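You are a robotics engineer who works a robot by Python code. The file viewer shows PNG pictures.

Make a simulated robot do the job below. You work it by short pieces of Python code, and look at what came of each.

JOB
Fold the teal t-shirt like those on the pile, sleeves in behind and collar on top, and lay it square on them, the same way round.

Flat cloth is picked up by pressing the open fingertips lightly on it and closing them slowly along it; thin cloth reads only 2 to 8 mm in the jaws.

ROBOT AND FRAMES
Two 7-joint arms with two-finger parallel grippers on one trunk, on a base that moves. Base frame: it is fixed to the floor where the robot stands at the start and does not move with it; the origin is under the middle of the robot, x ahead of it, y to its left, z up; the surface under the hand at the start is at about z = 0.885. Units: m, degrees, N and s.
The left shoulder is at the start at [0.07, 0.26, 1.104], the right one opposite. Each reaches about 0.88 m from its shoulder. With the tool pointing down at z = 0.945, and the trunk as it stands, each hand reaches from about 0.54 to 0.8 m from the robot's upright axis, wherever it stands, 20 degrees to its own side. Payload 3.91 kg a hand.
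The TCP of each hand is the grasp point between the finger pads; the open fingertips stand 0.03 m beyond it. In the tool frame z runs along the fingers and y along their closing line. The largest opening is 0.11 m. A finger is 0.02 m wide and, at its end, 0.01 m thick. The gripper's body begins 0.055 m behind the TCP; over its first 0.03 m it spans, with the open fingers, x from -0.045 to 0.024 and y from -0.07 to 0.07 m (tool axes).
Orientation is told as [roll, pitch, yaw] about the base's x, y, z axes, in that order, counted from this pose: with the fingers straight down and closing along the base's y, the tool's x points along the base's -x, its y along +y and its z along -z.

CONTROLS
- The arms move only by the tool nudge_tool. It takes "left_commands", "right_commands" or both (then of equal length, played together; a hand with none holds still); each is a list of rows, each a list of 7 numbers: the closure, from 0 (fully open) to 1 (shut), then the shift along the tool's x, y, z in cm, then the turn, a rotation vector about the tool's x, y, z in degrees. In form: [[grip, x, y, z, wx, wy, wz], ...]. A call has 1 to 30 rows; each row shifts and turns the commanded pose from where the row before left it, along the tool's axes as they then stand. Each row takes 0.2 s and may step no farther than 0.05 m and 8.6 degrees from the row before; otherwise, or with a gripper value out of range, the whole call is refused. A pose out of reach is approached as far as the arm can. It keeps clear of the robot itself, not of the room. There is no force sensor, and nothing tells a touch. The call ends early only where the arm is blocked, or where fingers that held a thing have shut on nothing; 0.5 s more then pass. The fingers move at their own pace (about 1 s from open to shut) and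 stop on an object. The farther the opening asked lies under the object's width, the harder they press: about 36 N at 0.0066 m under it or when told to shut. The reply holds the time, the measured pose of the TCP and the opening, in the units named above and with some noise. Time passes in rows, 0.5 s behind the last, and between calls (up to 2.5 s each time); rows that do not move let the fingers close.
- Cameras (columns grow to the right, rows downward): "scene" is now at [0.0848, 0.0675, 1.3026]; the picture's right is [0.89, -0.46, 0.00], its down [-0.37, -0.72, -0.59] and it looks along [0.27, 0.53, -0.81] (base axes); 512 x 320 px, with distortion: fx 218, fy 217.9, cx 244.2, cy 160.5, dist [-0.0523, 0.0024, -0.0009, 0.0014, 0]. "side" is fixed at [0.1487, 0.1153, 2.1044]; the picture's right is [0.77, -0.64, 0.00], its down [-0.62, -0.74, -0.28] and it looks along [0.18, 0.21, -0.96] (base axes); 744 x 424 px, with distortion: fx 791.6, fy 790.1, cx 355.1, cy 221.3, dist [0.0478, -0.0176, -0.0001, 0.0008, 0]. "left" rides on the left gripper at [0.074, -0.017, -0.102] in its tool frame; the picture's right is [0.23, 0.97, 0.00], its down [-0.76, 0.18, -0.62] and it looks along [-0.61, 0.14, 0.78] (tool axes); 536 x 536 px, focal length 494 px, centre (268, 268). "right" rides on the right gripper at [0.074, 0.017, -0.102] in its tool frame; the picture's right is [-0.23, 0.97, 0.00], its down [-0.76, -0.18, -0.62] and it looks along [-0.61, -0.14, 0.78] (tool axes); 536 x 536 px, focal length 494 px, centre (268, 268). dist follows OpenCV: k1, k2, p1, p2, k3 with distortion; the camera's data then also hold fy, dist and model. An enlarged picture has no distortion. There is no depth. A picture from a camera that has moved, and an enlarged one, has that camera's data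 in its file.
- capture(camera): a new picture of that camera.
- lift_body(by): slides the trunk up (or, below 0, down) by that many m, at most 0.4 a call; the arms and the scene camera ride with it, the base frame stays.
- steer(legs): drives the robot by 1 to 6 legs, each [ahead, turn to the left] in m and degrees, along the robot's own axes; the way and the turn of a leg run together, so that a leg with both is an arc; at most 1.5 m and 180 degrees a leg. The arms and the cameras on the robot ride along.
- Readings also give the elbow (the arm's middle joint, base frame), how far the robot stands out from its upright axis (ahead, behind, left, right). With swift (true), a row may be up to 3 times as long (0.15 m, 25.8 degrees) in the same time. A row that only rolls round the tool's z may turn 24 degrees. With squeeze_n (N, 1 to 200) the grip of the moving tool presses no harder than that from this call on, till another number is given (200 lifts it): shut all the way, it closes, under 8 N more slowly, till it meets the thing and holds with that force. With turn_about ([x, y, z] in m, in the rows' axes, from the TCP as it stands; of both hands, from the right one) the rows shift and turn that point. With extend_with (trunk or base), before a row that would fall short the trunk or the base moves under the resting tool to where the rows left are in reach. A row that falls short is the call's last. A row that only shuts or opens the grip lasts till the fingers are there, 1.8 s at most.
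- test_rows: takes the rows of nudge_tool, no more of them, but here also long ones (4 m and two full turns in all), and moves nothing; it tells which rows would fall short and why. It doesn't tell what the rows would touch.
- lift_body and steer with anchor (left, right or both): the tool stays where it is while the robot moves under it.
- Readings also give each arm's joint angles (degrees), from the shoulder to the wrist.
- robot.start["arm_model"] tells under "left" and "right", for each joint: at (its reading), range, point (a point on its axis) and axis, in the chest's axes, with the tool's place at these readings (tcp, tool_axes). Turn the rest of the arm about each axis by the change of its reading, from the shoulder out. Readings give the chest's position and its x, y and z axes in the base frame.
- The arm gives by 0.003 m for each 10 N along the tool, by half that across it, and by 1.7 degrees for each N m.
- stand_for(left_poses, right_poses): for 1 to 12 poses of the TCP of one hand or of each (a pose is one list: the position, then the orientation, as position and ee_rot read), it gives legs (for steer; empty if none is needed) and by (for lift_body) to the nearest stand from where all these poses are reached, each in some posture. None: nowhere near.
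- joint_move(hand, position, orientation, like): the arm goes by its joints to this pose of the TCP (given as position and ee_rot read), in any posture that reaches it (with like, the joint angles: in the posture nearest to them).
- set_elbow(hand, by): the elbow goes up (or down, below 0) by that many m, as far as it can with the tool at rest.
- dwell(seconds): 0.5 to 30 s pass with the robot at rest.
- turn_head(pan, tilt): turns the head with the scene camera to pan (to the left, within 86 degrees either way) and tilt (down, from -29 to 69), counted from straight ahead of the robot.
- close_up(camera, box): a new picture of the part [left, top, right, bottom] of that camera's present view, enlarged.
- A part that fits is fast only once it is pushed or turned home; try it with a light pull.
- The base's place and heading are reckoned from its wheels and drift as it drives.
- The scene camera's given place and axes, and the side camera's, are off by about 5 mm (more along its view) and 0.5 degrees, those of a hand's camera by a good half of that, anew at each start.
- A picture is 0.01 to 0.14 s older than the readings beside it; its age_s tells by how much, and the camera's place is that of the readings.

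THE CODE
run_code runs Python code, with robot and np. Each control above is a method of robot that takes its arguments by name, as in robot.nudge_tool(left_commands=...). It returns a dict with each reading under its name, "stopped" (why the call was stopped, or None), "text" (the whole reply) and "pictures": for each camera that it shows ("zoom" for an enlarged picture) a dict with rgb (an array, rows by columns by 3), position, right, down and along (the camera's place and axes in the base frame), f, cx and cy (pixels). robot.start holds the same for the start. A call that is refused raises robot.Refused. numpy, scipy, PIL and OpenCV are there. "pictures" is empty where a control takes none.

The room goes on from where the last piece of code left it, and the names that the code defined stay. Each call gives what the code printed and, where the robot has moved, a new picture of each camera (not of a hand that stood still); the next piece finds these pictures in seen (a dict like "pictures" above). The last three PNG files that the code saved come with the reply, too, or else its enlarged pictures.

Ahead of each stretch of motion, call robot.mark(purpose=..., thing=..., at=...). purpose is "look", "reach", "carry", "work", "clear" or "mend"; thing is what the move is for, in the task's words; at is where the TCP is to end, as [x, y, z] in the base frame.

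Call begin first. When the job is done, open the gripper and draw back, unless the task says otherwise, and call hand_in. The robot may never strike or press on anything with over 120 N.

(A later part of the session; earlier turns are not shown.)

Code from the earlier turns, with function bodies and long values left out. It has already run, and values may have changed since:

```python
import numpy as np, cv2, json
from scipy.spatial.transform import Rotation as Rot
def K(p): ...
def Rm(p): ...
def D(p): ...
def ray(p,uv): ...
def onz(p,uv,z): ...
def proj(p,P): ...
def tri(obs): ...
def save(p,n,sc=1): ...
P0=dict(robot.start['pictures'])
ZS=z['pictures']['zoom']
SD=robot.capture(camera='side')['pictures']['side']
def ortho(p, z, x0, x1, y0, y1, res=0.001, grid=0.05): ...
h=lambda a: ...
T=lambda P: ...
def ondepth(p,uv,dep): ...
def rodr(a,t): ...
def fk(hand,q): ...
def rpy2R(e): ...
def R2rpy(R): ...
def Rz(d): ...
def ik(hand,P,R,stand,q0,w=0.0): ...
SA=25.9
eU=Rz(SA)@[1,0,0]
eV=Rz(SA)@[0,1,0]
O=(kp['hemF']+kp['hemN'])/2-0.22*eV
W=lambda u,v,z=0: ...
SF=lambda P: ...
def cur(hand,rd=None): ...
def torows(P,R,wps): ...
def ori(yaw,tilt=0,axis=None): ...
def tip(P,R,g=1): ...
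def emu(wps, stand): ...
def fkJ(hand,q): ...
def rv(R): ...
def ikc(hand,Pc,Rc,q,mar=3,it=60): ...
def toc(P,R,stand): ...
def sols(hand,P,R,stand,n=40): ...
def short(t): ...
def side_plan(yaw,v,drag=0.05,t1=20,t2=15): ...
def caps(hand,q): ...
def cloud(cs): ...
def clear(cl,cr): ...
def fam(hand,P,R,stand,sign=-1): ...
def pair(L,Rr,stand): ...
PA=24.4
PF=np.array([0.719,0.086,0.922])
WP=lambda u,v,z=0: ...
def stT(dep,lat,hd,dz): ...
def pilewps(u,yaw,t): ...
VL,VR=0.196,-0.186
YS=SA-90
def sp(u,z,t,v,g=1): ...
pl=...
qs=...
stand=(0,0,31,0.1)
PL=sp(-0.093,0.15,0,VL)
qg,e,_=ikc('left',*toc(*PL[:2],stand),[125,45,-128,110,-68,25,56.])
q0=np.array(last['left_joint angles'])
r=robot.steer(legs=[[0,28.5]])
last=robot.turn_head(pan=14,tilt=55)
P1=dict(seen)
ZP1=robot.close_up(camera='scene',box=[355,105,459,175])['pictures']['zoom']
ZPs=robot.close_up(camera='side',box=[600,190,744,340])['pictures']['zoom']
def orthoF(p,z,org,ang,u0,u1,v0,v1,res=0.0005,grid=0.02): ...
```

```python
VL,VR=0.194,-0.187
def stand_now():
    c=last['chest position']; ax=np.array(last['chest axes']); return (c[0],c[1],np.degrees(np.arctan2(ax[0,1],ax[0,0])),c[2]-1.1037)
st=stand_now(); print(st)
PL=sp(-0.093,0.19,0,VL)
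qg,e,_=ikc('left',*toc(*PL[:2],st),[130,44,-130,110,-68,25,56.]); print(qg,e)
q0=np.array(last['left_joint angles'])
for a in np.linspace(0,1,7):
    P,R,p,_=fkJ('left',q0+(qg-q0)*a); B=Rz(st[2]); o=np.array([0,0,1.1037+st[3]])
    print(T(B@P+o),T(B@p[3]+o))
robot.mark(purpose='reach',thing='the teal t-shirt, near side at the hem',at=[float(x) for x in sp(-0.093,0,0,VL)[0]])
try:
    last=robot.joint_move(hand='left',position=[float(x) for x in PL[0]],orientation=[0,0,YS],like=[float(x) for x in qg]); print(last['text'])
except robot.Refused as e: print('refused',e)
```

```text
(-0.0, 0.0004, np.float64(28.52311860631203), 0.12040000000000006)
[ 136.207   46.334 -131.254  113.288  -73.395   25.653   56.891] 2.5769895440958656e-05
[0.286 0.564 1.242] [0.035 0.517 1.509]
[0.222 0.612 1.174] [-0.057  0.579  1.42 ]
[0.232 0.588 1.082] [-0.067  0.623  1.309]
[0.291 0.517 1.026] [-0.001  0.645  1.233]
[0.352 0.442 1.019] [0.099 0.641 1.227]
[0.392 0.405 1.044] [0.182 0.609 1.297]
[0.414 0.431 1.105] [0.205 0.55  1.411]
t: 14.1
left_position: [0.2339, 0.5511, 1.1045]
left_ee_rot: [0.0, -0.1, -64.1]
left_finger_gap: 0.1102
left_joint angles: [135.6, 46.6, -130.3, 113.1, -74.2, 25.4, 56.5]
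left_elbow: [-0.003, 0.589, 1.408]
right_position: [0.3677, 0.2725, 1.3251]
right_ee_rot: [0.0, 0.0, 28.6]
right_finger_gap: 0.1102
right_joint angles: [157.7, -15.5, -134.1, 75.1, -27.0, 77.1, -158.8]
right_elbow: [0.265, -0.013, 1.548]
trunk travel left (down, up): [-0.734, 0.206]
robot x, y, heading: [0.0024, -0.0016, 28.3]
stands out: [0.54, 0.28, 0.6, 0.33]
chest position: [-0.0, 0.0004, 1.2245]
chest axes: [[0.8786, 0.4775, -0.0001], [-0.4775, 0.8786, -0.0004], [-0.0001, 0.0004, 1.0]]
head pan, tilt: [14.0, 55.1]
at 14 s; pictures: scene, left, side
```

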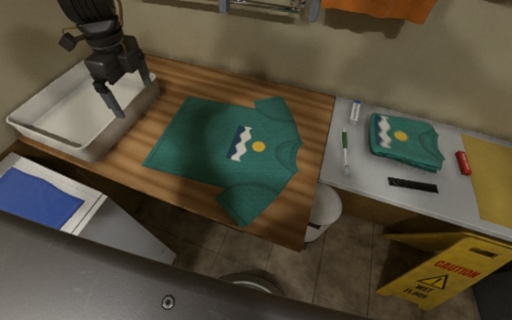

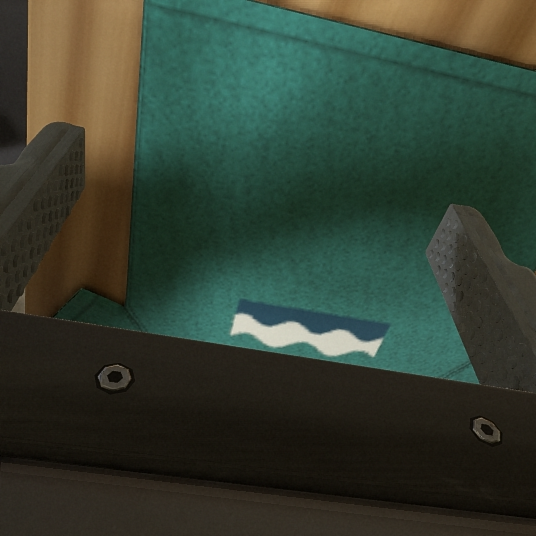

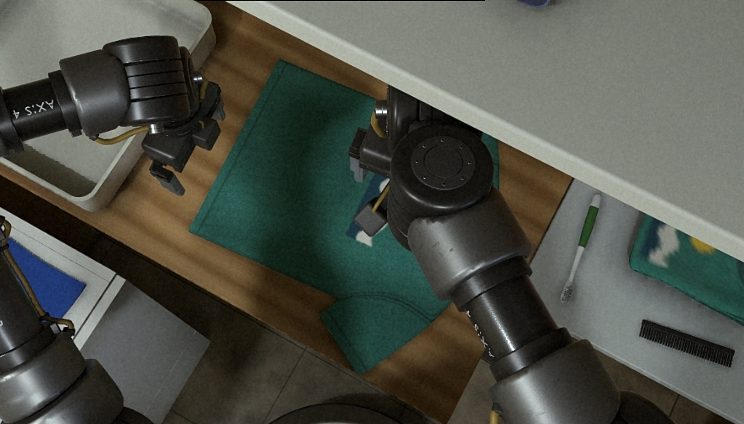

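```python
def emu2(wps,stand):
    x0,y0,h0,d0=stand_now(); x,y,hd,dz=stand; B=Rz(h0-hd)
    return [(B@(P-[x,y,dz])+[x0,y0,d0],B@R,g) for P,R,g in wps]
def test2(L,R_):
    return robot.test_rows(left_commands=torows(*cur('left'),L),right_commands=torows(*cur('right'),R_))
print(short(test2([sp(*p,VL) for p in pl],[sp(*p,VR) for p in pl])))
UC=-0.045
def ori2(yaw,t,lean,U,V): return rodr(U,np.radians(-lean))@ori(yaw,t,V)   # lean>0: wrist goes to +v (left)
print(ori2(0,0,20,eU,eV)[:,2]@eV)
for farhand in('left','right'):
  for tn,tf in((0,0),(-15,0),(-20,-10),(-30,-15)):
    for hd in ((40,44,48) if farhand=='left' else (46,52)):
        stand=(0,0,hd,0.12)
        fy=SA-180
        N=[tip(W(UC-0.068,s_*0.12,0.1),ori(YS,tn,eV)) for s_ in ([-1] if farhand=='left' else [1])]+[tip(W(UC-0.068,0,z),ori(SA,tn,eV)) for z in (0.05,0,0.23)]
        F=[tip(W(UC+0.068,s_*0.12,0.1),ori(YS,tf,eV)) for s_ in ([1] if farhand=='left' else [-1])]+[tip(W(UC+0.068,0,z),ori(fy,tf,eV)) for z in (0.05,0,0.23)]
        L,R_=(F,N) if farhand=='left' else (N,F)
        print(farhand,tn,tf,hd,short(test2(emu2(L,stand),emu2(R_,stand))))
```

```text
OK
-0.34202014332566866
left 0 0 40 right hand would fall short: row 4 (row 4: the arm would meet the robot's body; short by 0.075 m and 0.0 degrees; another posture of the arm reaches t
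left 0 0 44 left hand would fall short: row 2 (row 2: the arm would meet the other arm; short by 0.01 m and 7.0 degrees; the last pose is in reach with the trunk 
left 0 0 48 left hand would fall short: row 2 (row 2: the arm would meet the other arm; short by 0.02 m and 14.0 degrees; no clear posture reaches the last pose f ; right hand would fall short: row 2 (row 2: the arm would meet the other arm; short by 0.02 m and 14.0 degrees; another posture of the arm reaches the 
left -15 0 40 right hand would fall short: row 4 (row 4: the arm would meet the other arm; short by 0.01 m and 0.0 degrees; the last pose is in reach with the trunk
left -15 0 44 right hand would fall short: row 4 (row 4: the arm would meet the other arm; short by 0.053 m and 0.0 degrees; another posture of the arm reaches the 
left -15 0 48 right hand would fall short: row 4 (row 4: the arm would meet the other arm; short by 0.119 m and 0.0 degrees; another posture of the arm reaches the 
left -20 -10 40 OK
left -20 -10 44 OK
left -20 -10 48 OK
left -30 -15 40 right hand would fall short: row 2, 3, 4 (row 2: joint 2, 5 at its end (1 is at the shoulder); short by 0.01 m and 5.0 degrees; no clear posture reach
left -30 -15 44 OK
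left -30 -15 48 OK
right 0 0 46 OK
right 0 0 52 OK
right -15 0 46 left hand would fall short: row 4 (row 4: joint 5, 7 at its end (1 is at the shoulder); short by 0.206 m and 0.0 degrees; no clear posture reaches the
right -15 0 52 OK
right -20 -10 46 left hand would fall short: row 2, 3, 4 (row 2: joint 5, 7 at its end (1 is at the shoulder); short by 0.008 m and 5.0 degrees; the last pose is in re
right -20 -10 52 left hand would fall short: row 4 (row 4: joint 5, 7 at its end (1 is at the shoulder); short by 0.127 m and 0.0 degrees; the last pose is in reach wi
right -30 -15 46 left hand would fall short: row 2, 3, 4 (row 2: joint 5, 7 at its end (1 is at the shoulder); short by 0.019 m and 13.0 degrees; another posture of th
right -30 -15 52 left hand would fall short: row 2, 4 (row 2: joint 5, 7 at its end (1 is at the shoulder); short by 0.007 m and 5.0 degrees; another posture of the ar
at 14 s; pictures: scene, side
```

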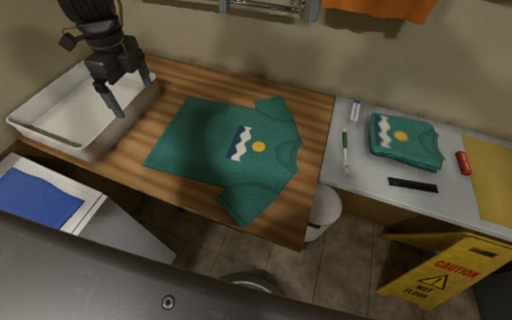

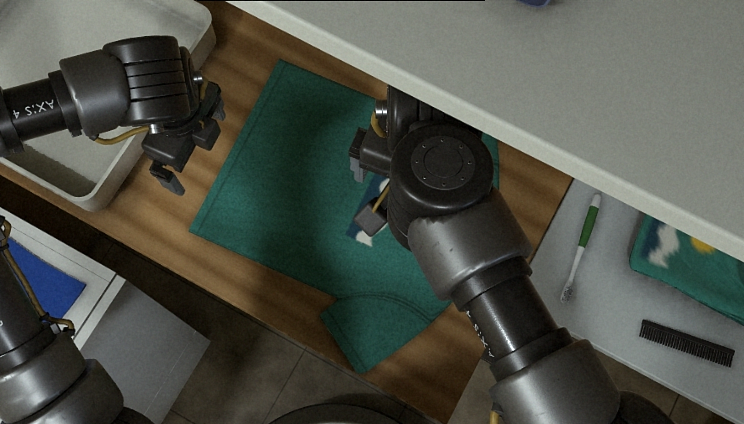

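```python
from scipy.interpolate import PchipInterpolator
from scipy.spatial.transform import Slerp
G=lambda gap:float(np.clip(1-gap/0.1102,0,1))
CMD={'left':None,'right':None}; GR={'left':0.,'right':0.}
def sync():
    for hnd in CMD: CMD[hnd]=cur(hnd)
def dense(hand,wps,ns,ease=True,start=None):
    # wps: list of (P,R,g); ns: rows for each segment
    P,R=start or CMD[hand]; pts=[(P,R,GR[hand])]+list(wps); k=np.r_[0,np.cumsum(ns)]; N=int(k[-1])
    s=np.arange(1,N+1)/N
    if ease: s=s-0.55*np.sin(2*np.pi*s)/(2*np.pi)
    s=np.clip(s*N,0,N)
    Ps=PchipInterpolator(k,np.array([p[0] for p in pts]))(s)
    Rs=Slerp(k,Rot.from_matrix(np.array([p[1] for p in pts])))(s).as_matrix()
    gs=np.clip(np.interp(s,k,[p[2] for p in pts]),0,1)
    return list(zip(Ps,Rs,gs))
def go(L=None,R_=None,ns=None,ease=True,test=True,dry=False,**kw):
    global last
    args={};ends={}
    for hnd,w in(('left',L),('right',R_)):
        if w is None: continue
        d=dense(hnd,w,ns,ease); rows=torows(*CMD[hnd],d); args[hnd+'_commands']=rows; ends[hnd]=d[-1]
        a=np.array(rows); ms=np.linalg.norm(a[:,1:4],axis=1).max(); mr=np.linalg.norm(a[:,4:],axis=1).max()
        print(hnd,'rows',len(rows),'max step %.1f cm %.1f deg'%(ms,mr))
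    if test:
        t=robot.test_rows(**args)
        if 'fall short' in t['text']: print('NOT RUN:',t['text']); return False
    if dry: print('dry ok'); return True
    last=robot.nudge_tool(**args,**kw)
    for hnd,e in ends.items(): CMD[hnd]=(e[0],e[1]); GR[hnd]=e[2]
    rep(); return last['stopped'] is None
def rep():
    print('t',last['t'],'stopped',last['stopped'],'chest z',last['chest position'][2])
    for hnd in CMD:
        P,R=cur(hnd); print(hnd,'tip',SF(P+0.03*R[:,2]),'err mm',np.round((P-CMD[hnd][0])*1000,1),'rot err',np.round(np.degrees(rv(R@CMD[hnd][1].T)),1),'gap',last[hnd+'_finger_gap'],last[hnd+'_joint angles'],'elbow',T(np.array(last[hnd+'_elbow'])))
sync()
g0=G(0.05)
robot.mark(purpose='reach',thing='the teal t-shirt, near side at hem and shoulder',at=[float(x) for x in sp(-0.093,0,0,VR)[0]])
go([sp(-0.093,0.025,0,VL,g0)],[sp(-0.093,0.025,0,VR,g0)],[18])
```

```text
left rows 18 max step 1.4 cm 0.0 deg
right rows 18 max step 3.4 cm 7.9 deg
t 18.2 stopped None chest z 1.2241
left tip [-0.093  0.194  0.025] err mm [0.1 0.5 0.2] rot err [-0.1  0.3  0. ] gap 0.051 [110.3, 49.6, -126.2, 112.5, -66.5, 4.6, 57.0] elbow [0.25  0.57  1.299]
right tip [-0.093 -0.186  0.025] err mm [-0.6  0.2 -0.1] rot err [-0.1  0.2  0.1] gap 0.051 [113.2, -6.2, -127.5, 104.2, -46.2, 13.7, -69.6] elbow [ 0.443 -0.136  1.354]
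at 18 s; pictures: scene, right, left, side
```

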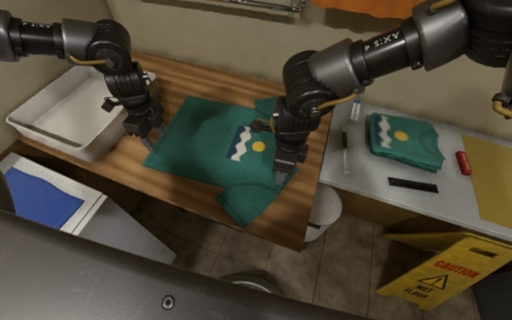

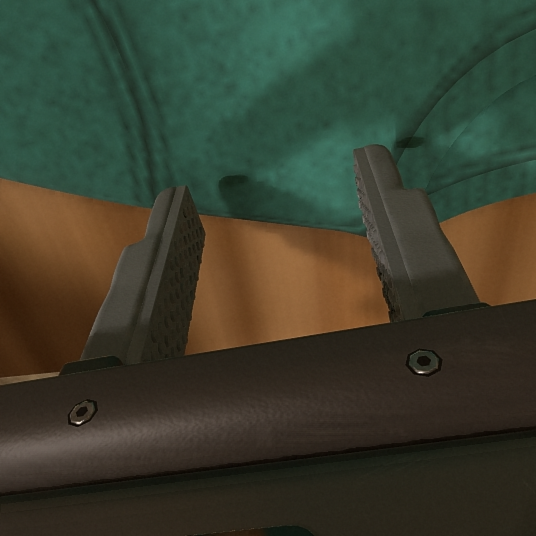

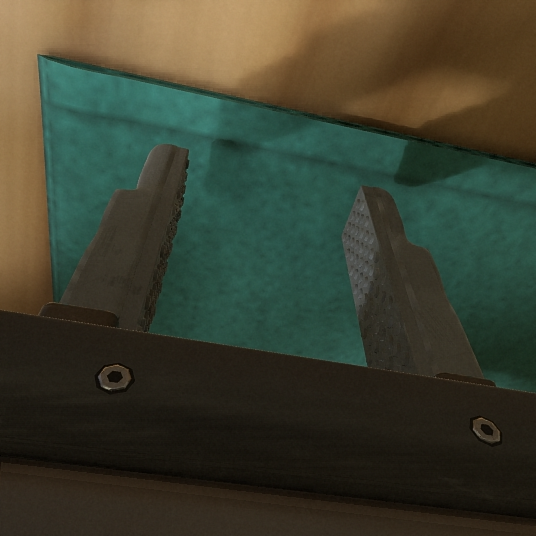

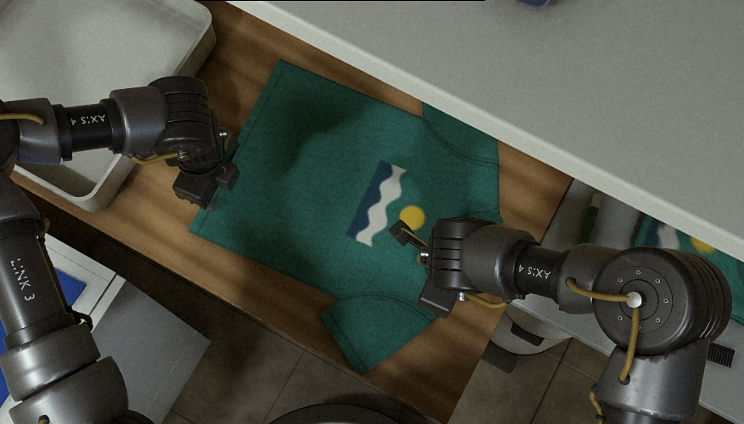

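```python
P2=dict(seen)
def foot(p,pts,col=(255,0,0)):
    im=p['rgb'].copy()
    for poly in pts: cv2.polylines(im,[np.round(proj(p,poly)).astype(np.int32)],True,col,1)
    return im
def fing(u,v,gap=0.05,z=0.002):
    return [[W(u+s*a,v+b,z) for a,b in((gap/2,-.01),(gap/2+.01,-.01),(gap/2+.01,.01),(gap/2,.01))] for s in(-1,1)]
save(np.hstack([foot(P2['left'],fing(-0.093,VL)),foot(P2['right'],fing(-0.093,VR))]),'a.png')
z=robot.close_up(camera='left',box=[20,30,200,150])['pictures']['zoom']; save(z,'b.png',2)
print('hem corner',SF(tri([(P2['left'],(38,55)),(P1['left'],(110,4)),(SD,h((379,461)))])[0]),SF(onz(P2['left'],(38,55),0.887)))
```

```text
hem corner [-0.166  0.215  0.009] [-0.168  0.21   0.002]
at 18 s; pictures: a.png, b.png
```

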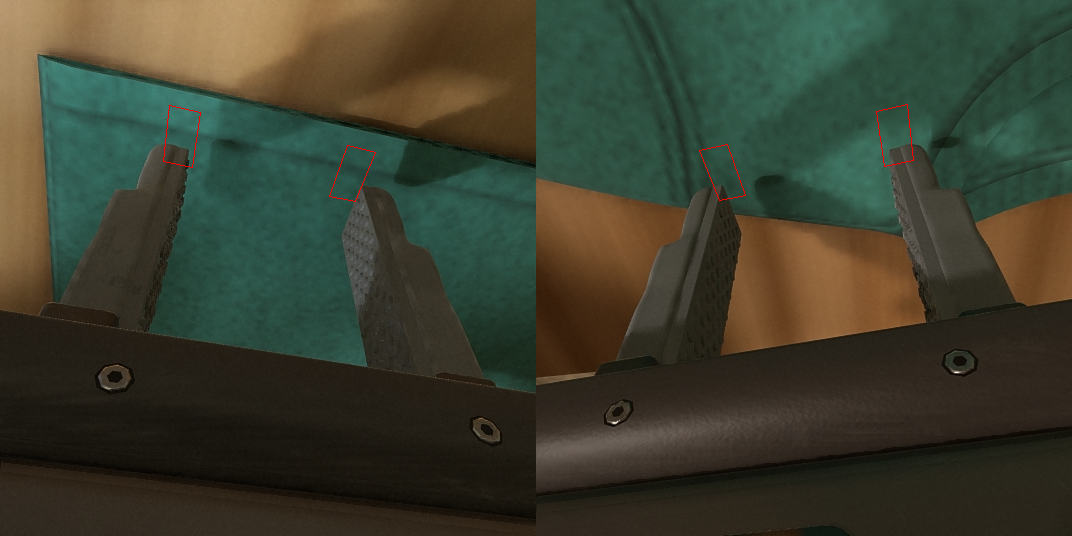

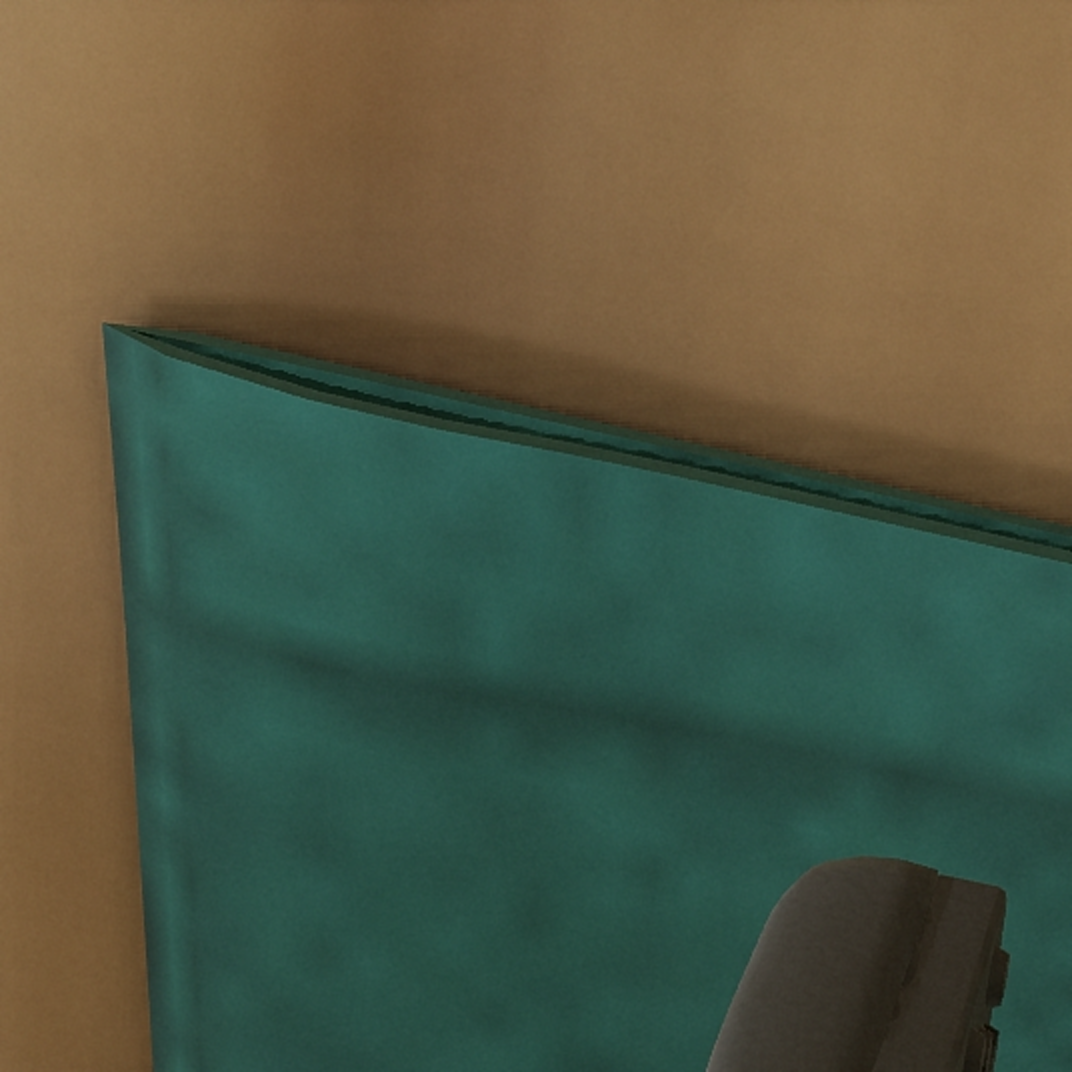

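```python
VL,VR=0.191,-0.185
go([sp(-0.093,0.0,0,VL,g0)],[sp(-0.093,0.0,0,VR,g0)],[5])
```

```text
left rows 5 max step 0.8 cm 0.0 deg
right rows 5 max step 0.8 cm 0.0 deg
t 20.6 stopped None chest z 1.2242
left tip [-0.093  0.19   0.002] err mm [ 0.6 -0.4  1.8] rot err [0.  0.1 0. ] gap 0.0479 [105.9, 49.3, -124.9, 111.3, -65.4, 1.7, 56.6] elbow [0.257 0.57  1.28 ]
right tip [-0.093 -0.185  0.002] err mm [-0.1  0.1  2. ] rot err [-0.   0.1 -0. ] gap 0.051 [108.6, -6.0, -126.3, 102.2, -49.2, 10.8, -71.4] elbow [ 0.452 -0.136  1.326]
at 21 s; pictures: scene, right, left, side
```

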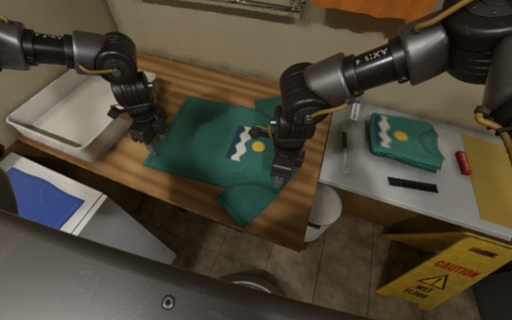

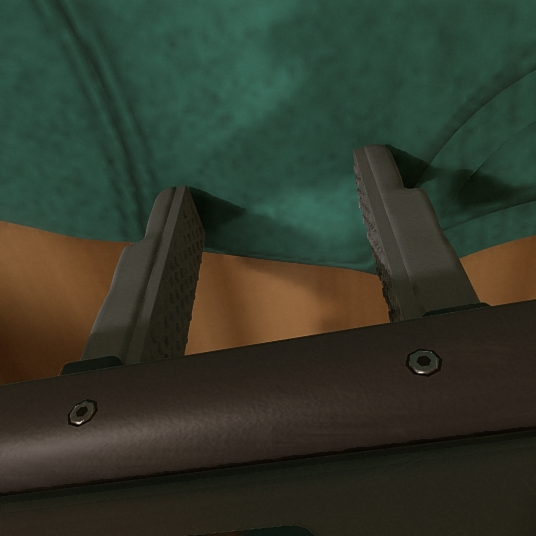

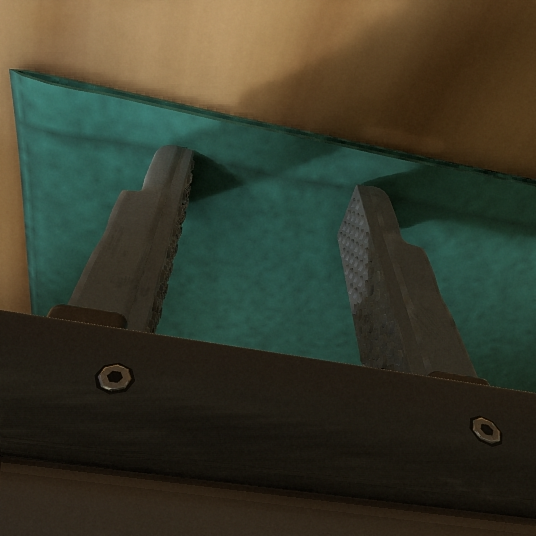

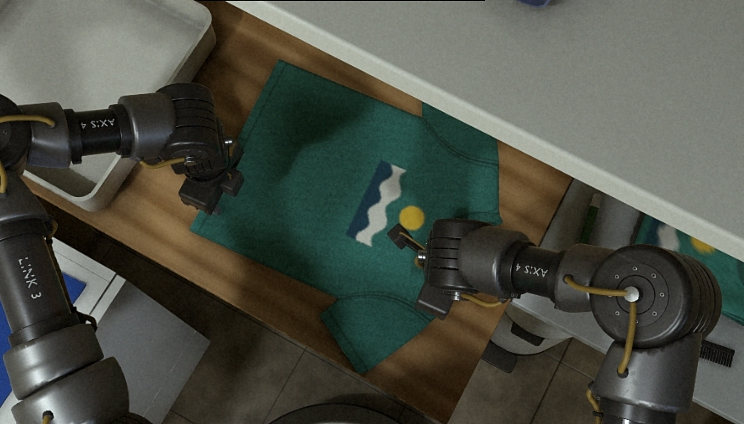

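```python
def pinch(gaps,hands=('left','right')):
    global last
    rows=[[G(g),0,0,0,0,0,0] for g in gaps]+[[1,0,0,0,0,0,0]]
    last=robot.nudge_tool(**{hnd+'_commands':rows for hnd in hands})
    for hnd in hands: GR[hnd]=1.
    rep()
robot.mark(purpose='work',thing='the teal t-shirt, pinch the near fold line',at=[float(x) for x in CMD['right'][0]])
pinch([0.044,0.039,0.034,0.029,0.024,0.019,0.014])
z=robot.close_up(camera='left',box=[130,40,410,320])['pictures']['zoom']; save(z,'a.png',2)
z=robot.close_up(camera='right',box=[130,60,410,340])['pictures']['zoom']; save(z,'b.png',2)
```

```text
t 28.5 stopped None chest z 1.2242
left tip [-0.093  0.19   0.002] err mm [ 0.  -1.   1.8] rot err [-0.  -0.1 -0.1] gap 0.0041 [105.9, 49.6, -124.7, 111.7, -65.3, 1.4, 56.6] elbow [0.255 0.571 1.28 ]
right tip [-0.093 -0.184  0.002] err mm [-0.6  0.4  2.3] rot err [ 0.2 -0.4 -0. ] gap 0.0051 [108.7, -6.1, -126.2, 102.5, -49.4, 10.3, -71.0] elbow [ 0.452 -0.135  1.327]
at 29 s; pictures: scene, right, left, side, a.png, b.png
```

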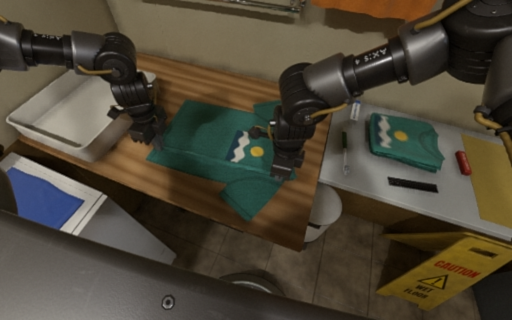

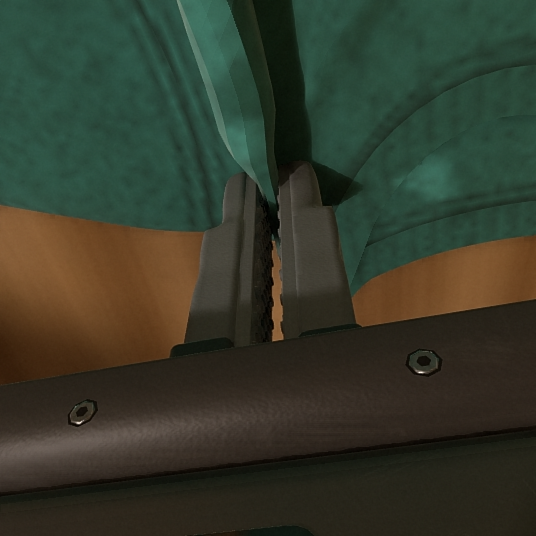

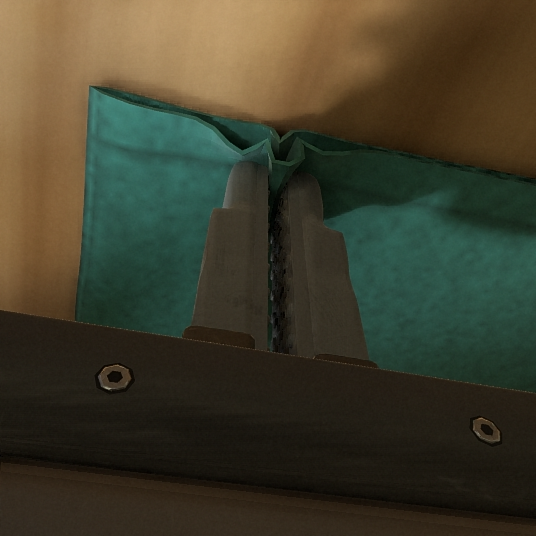

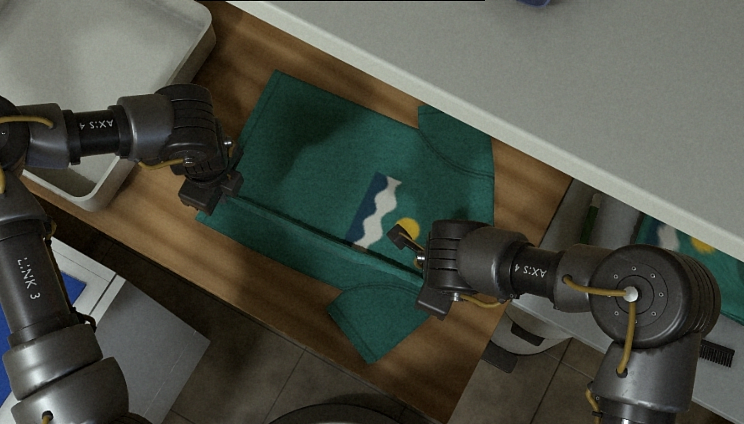

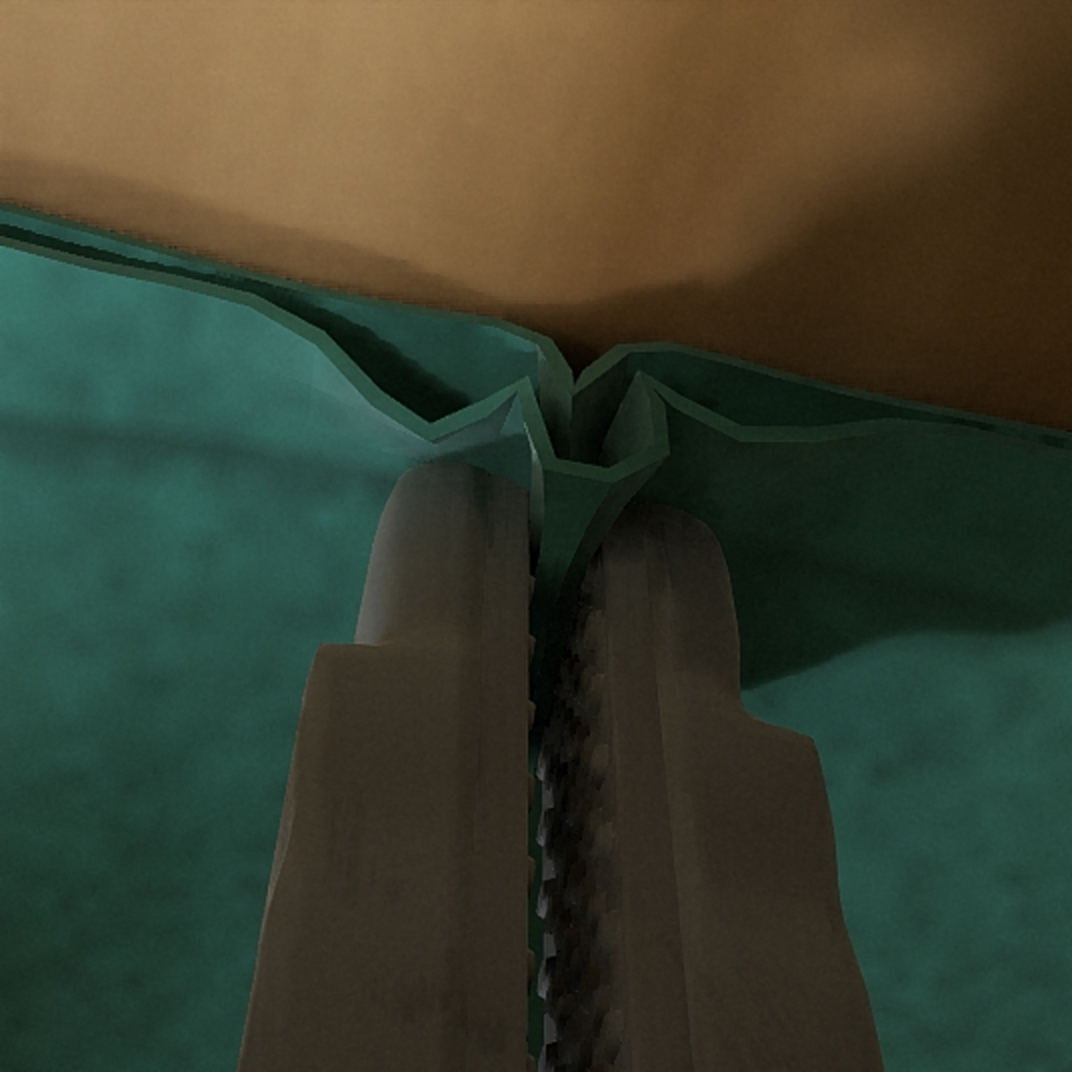

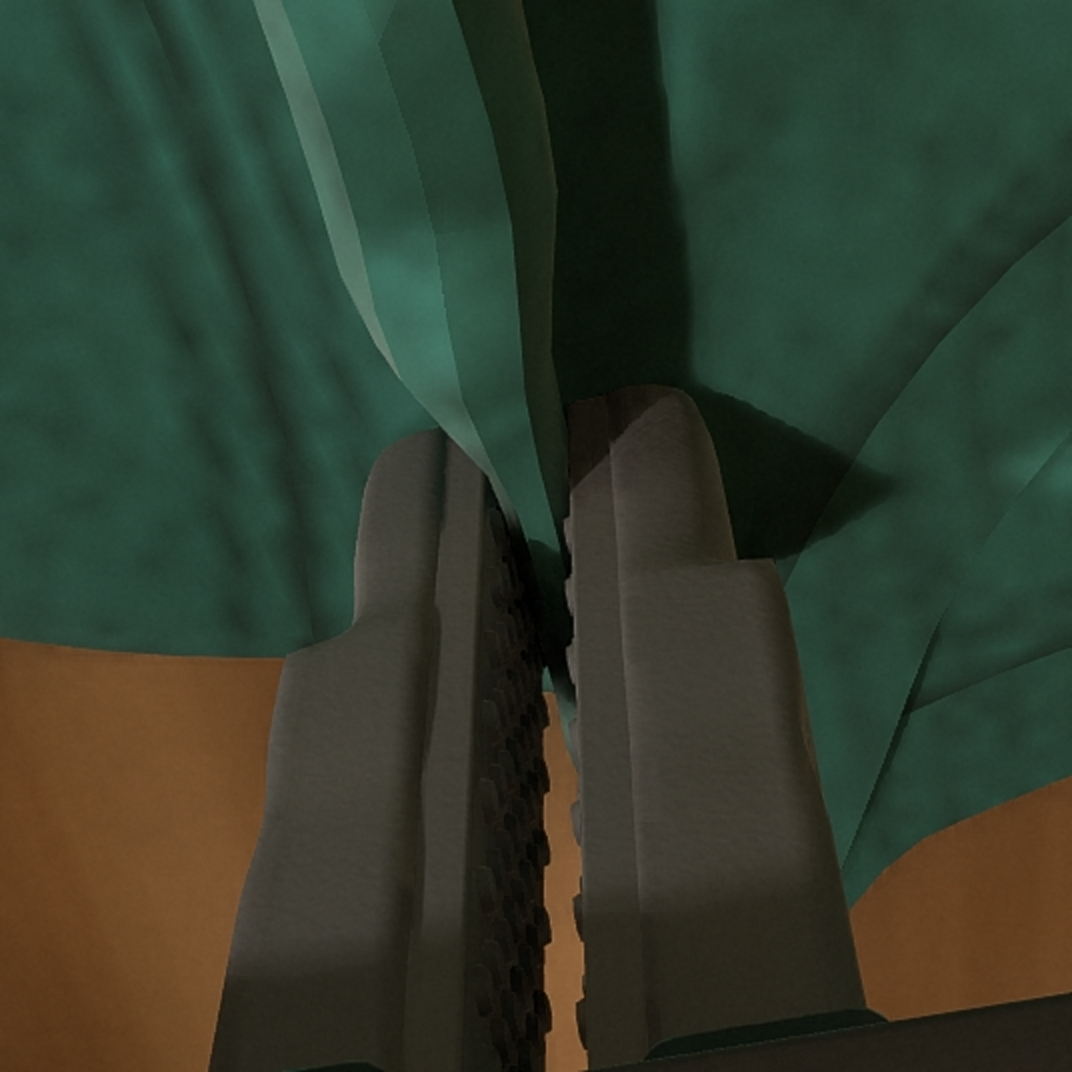

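```python
def both(pl,vl=None,vr=None,g=1):
    return [sp(*p,vl or VL,g) for p in pl],[sp(*p,vr or VR,g) for p in pl]
robot.mark(purpose='work',thing='the teal t-shirt, fold the near side in behind',at=[float(x) for x in sp(0.055,0.165,0,VR)[0]])
go(*both([(-0.085,0.025,0),(-0.02,0.098,0),(0.055,0.165,0)],VL+0.0015,VR-0.0015),[3,6,6])
z=robot.close_up(camera='scene',box=[120,40,350,230])['pictures']['zoom']; save(z,'a.png',2)
```

```text
left rows 15 max step 2.8 cm 0.0 deg
right rows 15 max step 2.8 cm 0.0 deg
t 32.0 stopped None chest z 1.2244
left tip [0.055 0.192 0.165] err mm [ 0.4 -0.9  0.2] rot err [ 0.2  0.2 -0.1] gap 0.0041 [119.0, 28.9, -129.8, 71.9, -74.7, 31.2, 35.5] elbow [0.319 0.469 1.373]
right tip [ 0.054 -0.187  0.165] err mm [-0.7 -0.4  0.2] rot err [-0.  -0.2  0. ] gap 0.0048 [120.2, -9.3, -130.3, 67.4, -57.9, 44.0, -98.7] elbow [ 0.42  -0.12   1.393]
at 33 s; pictures: scene, right, left, side, a.png
```

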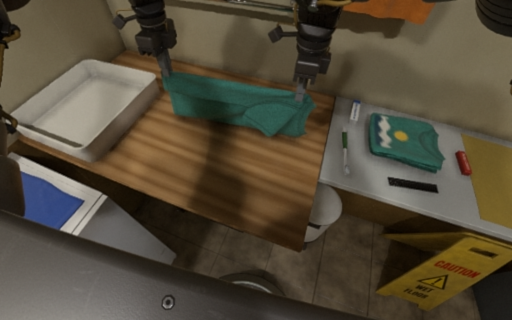

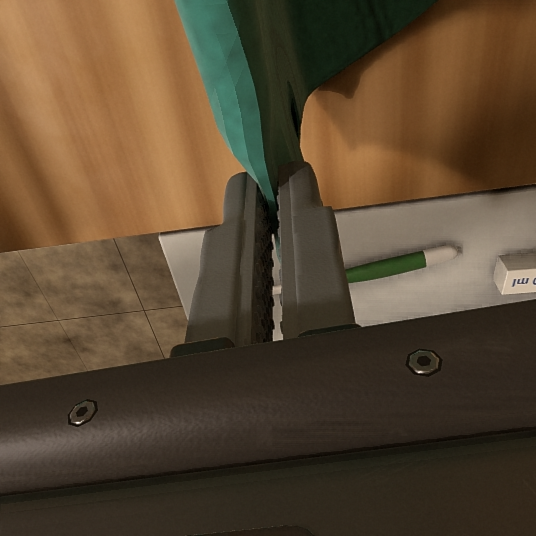

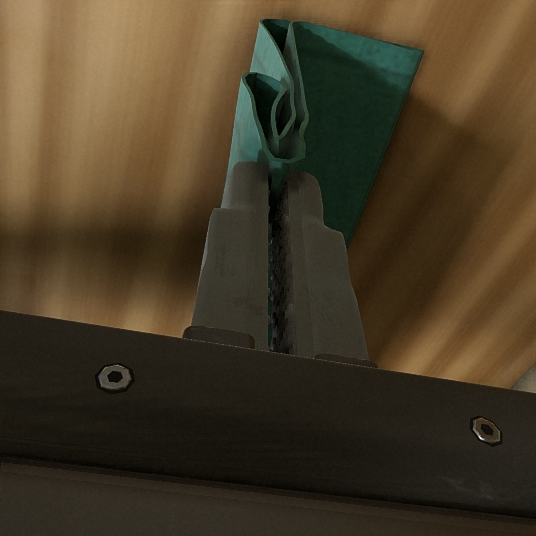

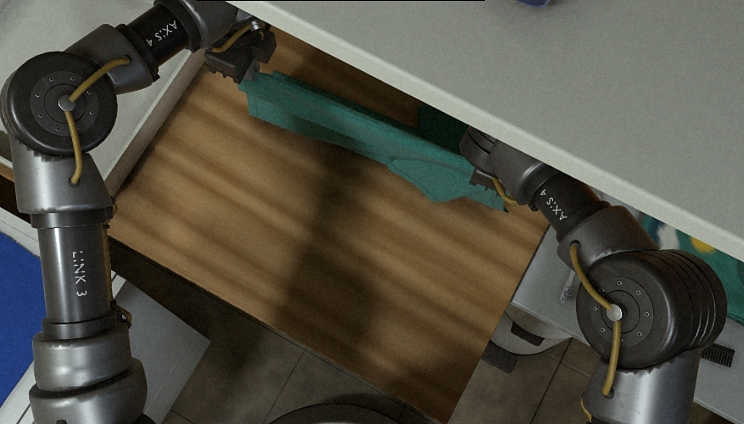

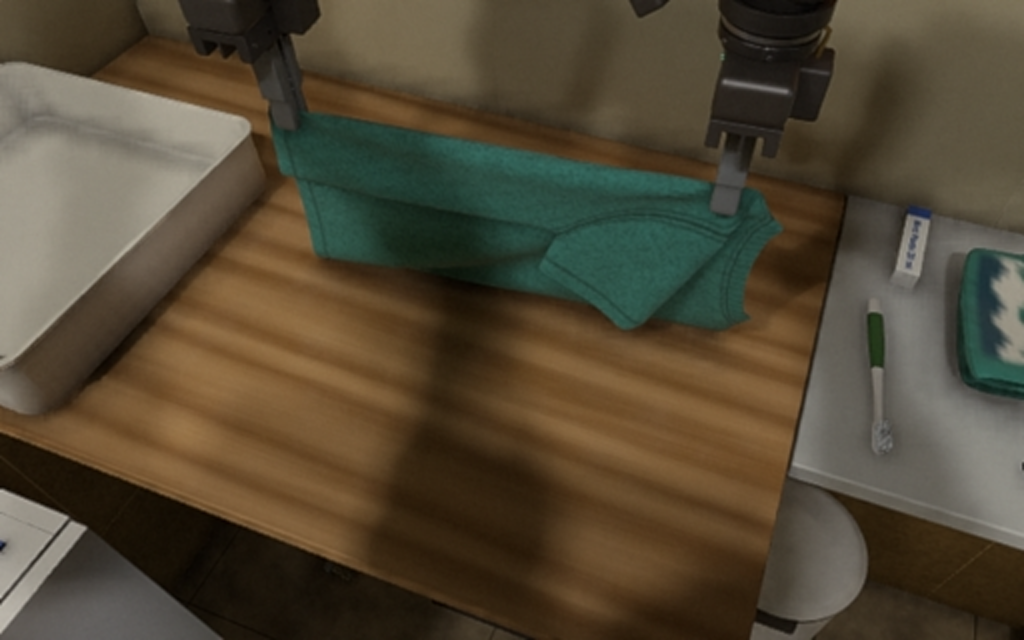

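```python
P3=dict(seen); Z3=z
zs_=robot.close_up(camera='side',box=[340,110,540,230])['pictures']['zoom']; save(zs_,'a.png',2)
X,e=tri([(Z3,h((628,330))),(P3['side'],(435,202))]); print(SF(X),e)
X,e=tri([(Z3,h((541,265))),(P3['side'],(387,166))]); print(SF(X),e)
X,e=tri([(Z3,h((281,172))),(P3['left'],(243,75))]); print('hem flap',SF(X),e)
print('far hem corner',SF(onz(P3['left'],(423,50),0.888)),'bend',SF(onz(P3['left'],(262,20),0.89)))
```

```text
[ 0.036 -0.122  0.015] [array([-0.3, -0. ]), array([0.3, 0.1])]
[ 0.041 -0.034  0.072] [array([ 0., -0.]), array([0., 0.])]
hem flap [0.04  0.213 0.124] [array([ 1.6, -0.9]), array([-5.8, -8.6])]
far hem corner [0.142 0.21  0.003] bend [0.049 0.205 0.005]
at 33 s; pictures: a.png
```

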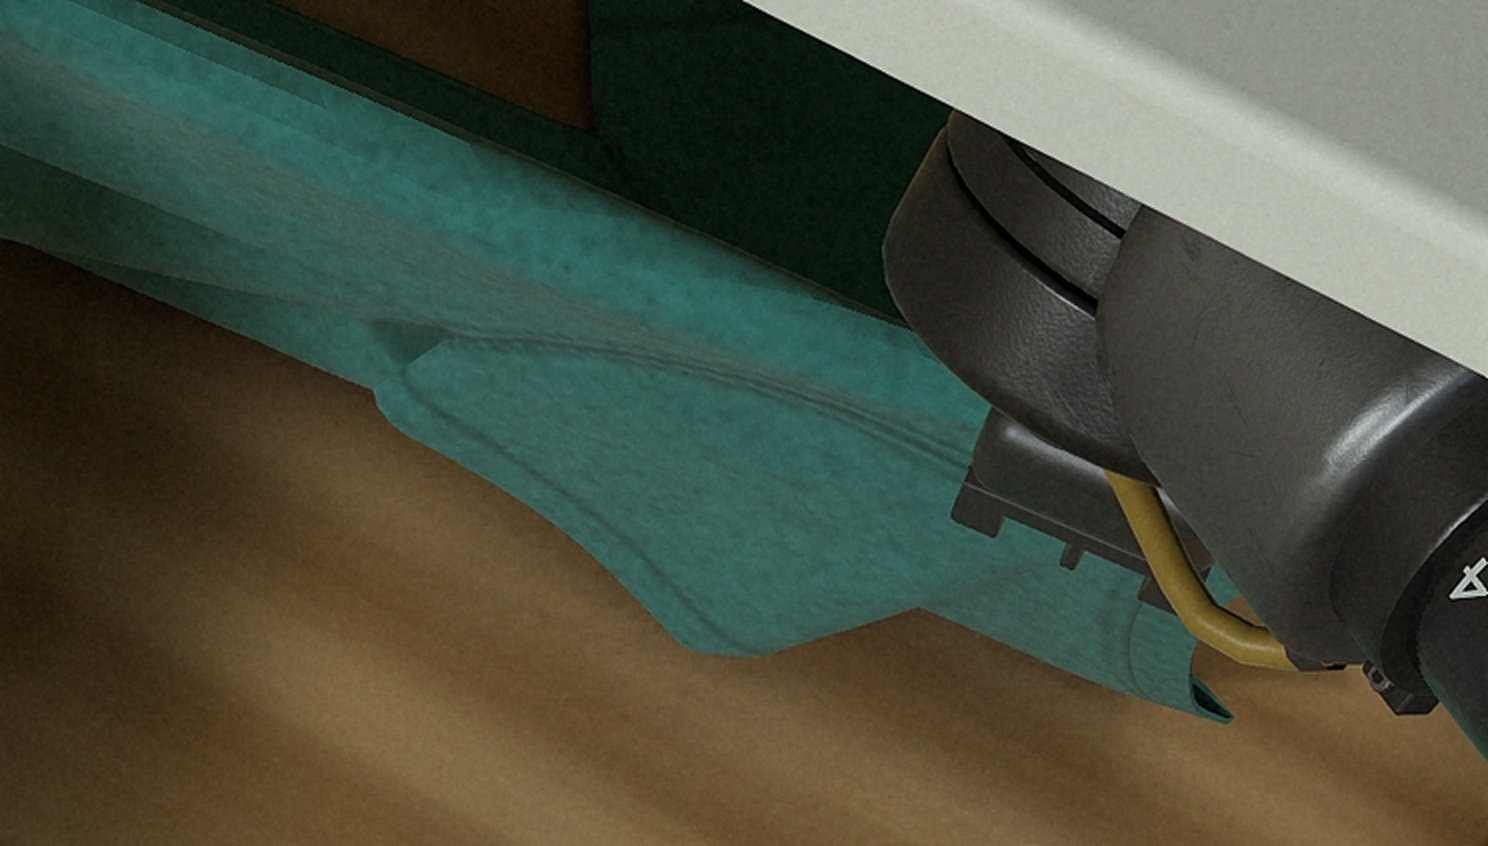

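```python
VL2,VR2=VL+0.0015,VR-0.0015
go(*both([(0.012,0.135,-9),(-0.048,0.07,-21)],VL2,VR2),[5,7])
z=robot.close_up(camera='scene',box=[120,60,350,230])['pictures']['zoom']; save(z,'a.png',2)
```

```text
left rows 12 max step 1.9 cm 2.7 deg
right rows 12 max step 1.9 cm 2.7 deg
t 35.8 stopped None chest z 1.2248
left tip [-0.049  0.192  0.07 ] err mm [-0.3 -0.6  0.1] rot err [0.  0.2 0.1] gap 0.0037 [113.3, 56.5, -121.7, 122.0, -62.9, -13.7, 59.3] elbow [0.211 0.595 1.301]
right tip [-0.048 -0.187  0.07 ] err mm [ 0.1 -0.1  0.5] rot err [-0.1  0.   0.1] gap 0.0048 [117.0, -7.1, -122.3, 110.9, -57.8, -5.0, -62.9] elbow [ 0.431 -0.13   1.379]
at 36 s; pictures: scene, right, left, side, a.png
```

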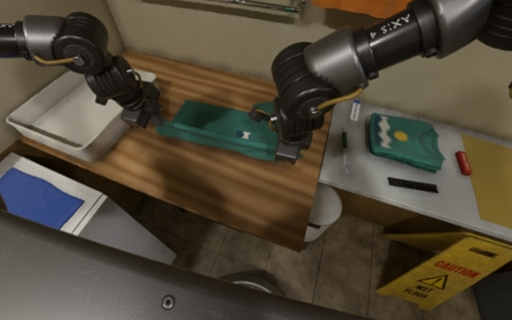

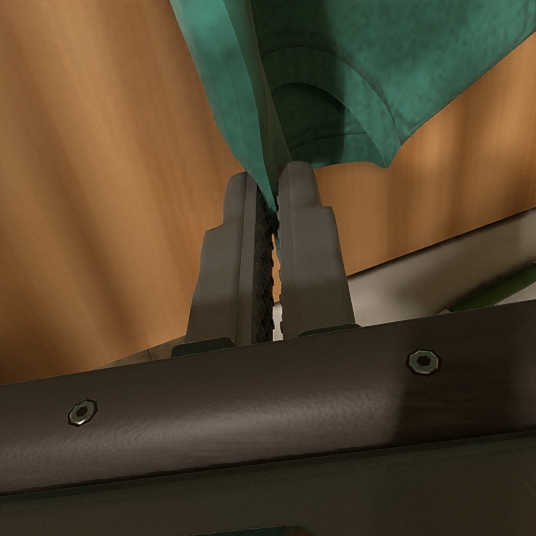

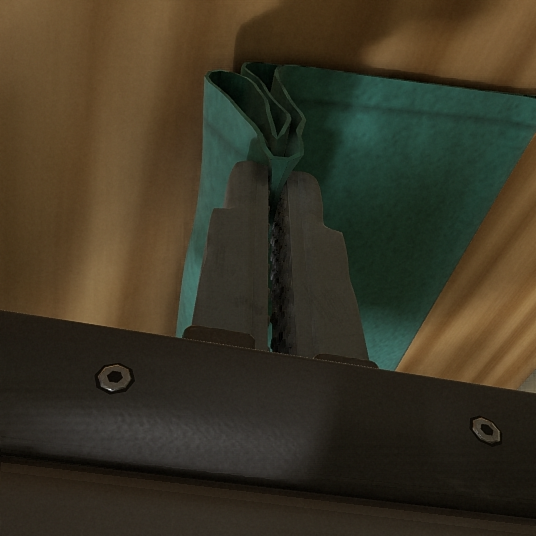

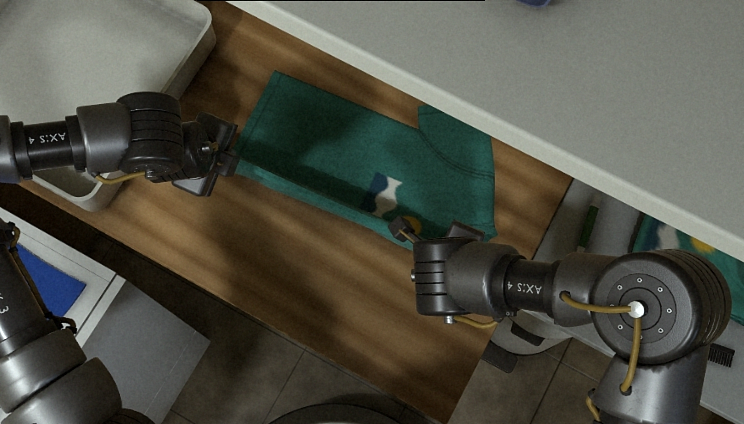

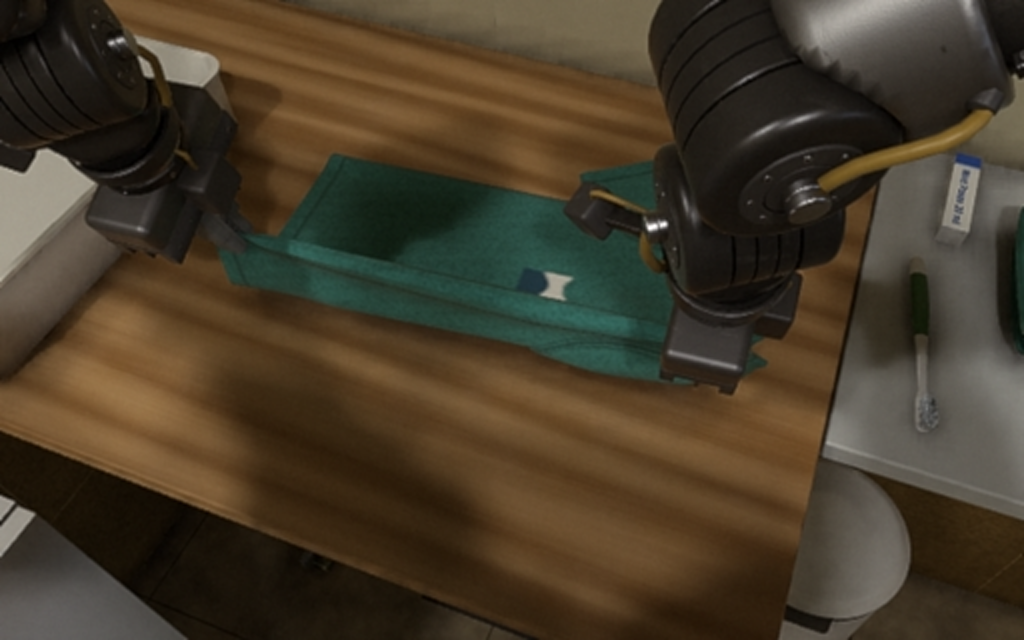

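```python
go(*both([(-0.073,0.04,-25),(-0.103,0.021,-28),(-0.126,0.012,-30)],VL2,VR2),[4,4,3])
z=robot.close_up(camera='scene',box=[120,70,350,240])['pictures']['zoom']; save(z,'a.png',2)
```

```text
left rows 11 max step 1.5 cm 1.3 deg
right rows 11 max step 1.5 cm 1.3 deg
t 38.8 stopped None chest z 1.2235
left tip [-0.126  0.192  0.012] err mm [ 0.5 -0.1  0.3] rot err [-0.2  0.1  0.1] gap 0.0037 [100.4, 68.1, -121.8, 138.5, -55.8, -39.9, 57.2] elbow [0.153 0.628 1.238]
right tip [-0.126 -0.186  0.013] err mm [0.2 0.  0.5] rot err [ 0.1  0.2 -0.3] gap 0.0048 [107.5, -19.7, -122.1, 123.9, -73.6, -24.0, -34.0] elbow [ 0.417 -0.052  1.312]
at 39 s; pictures: scene, right, left, side, a.png
```

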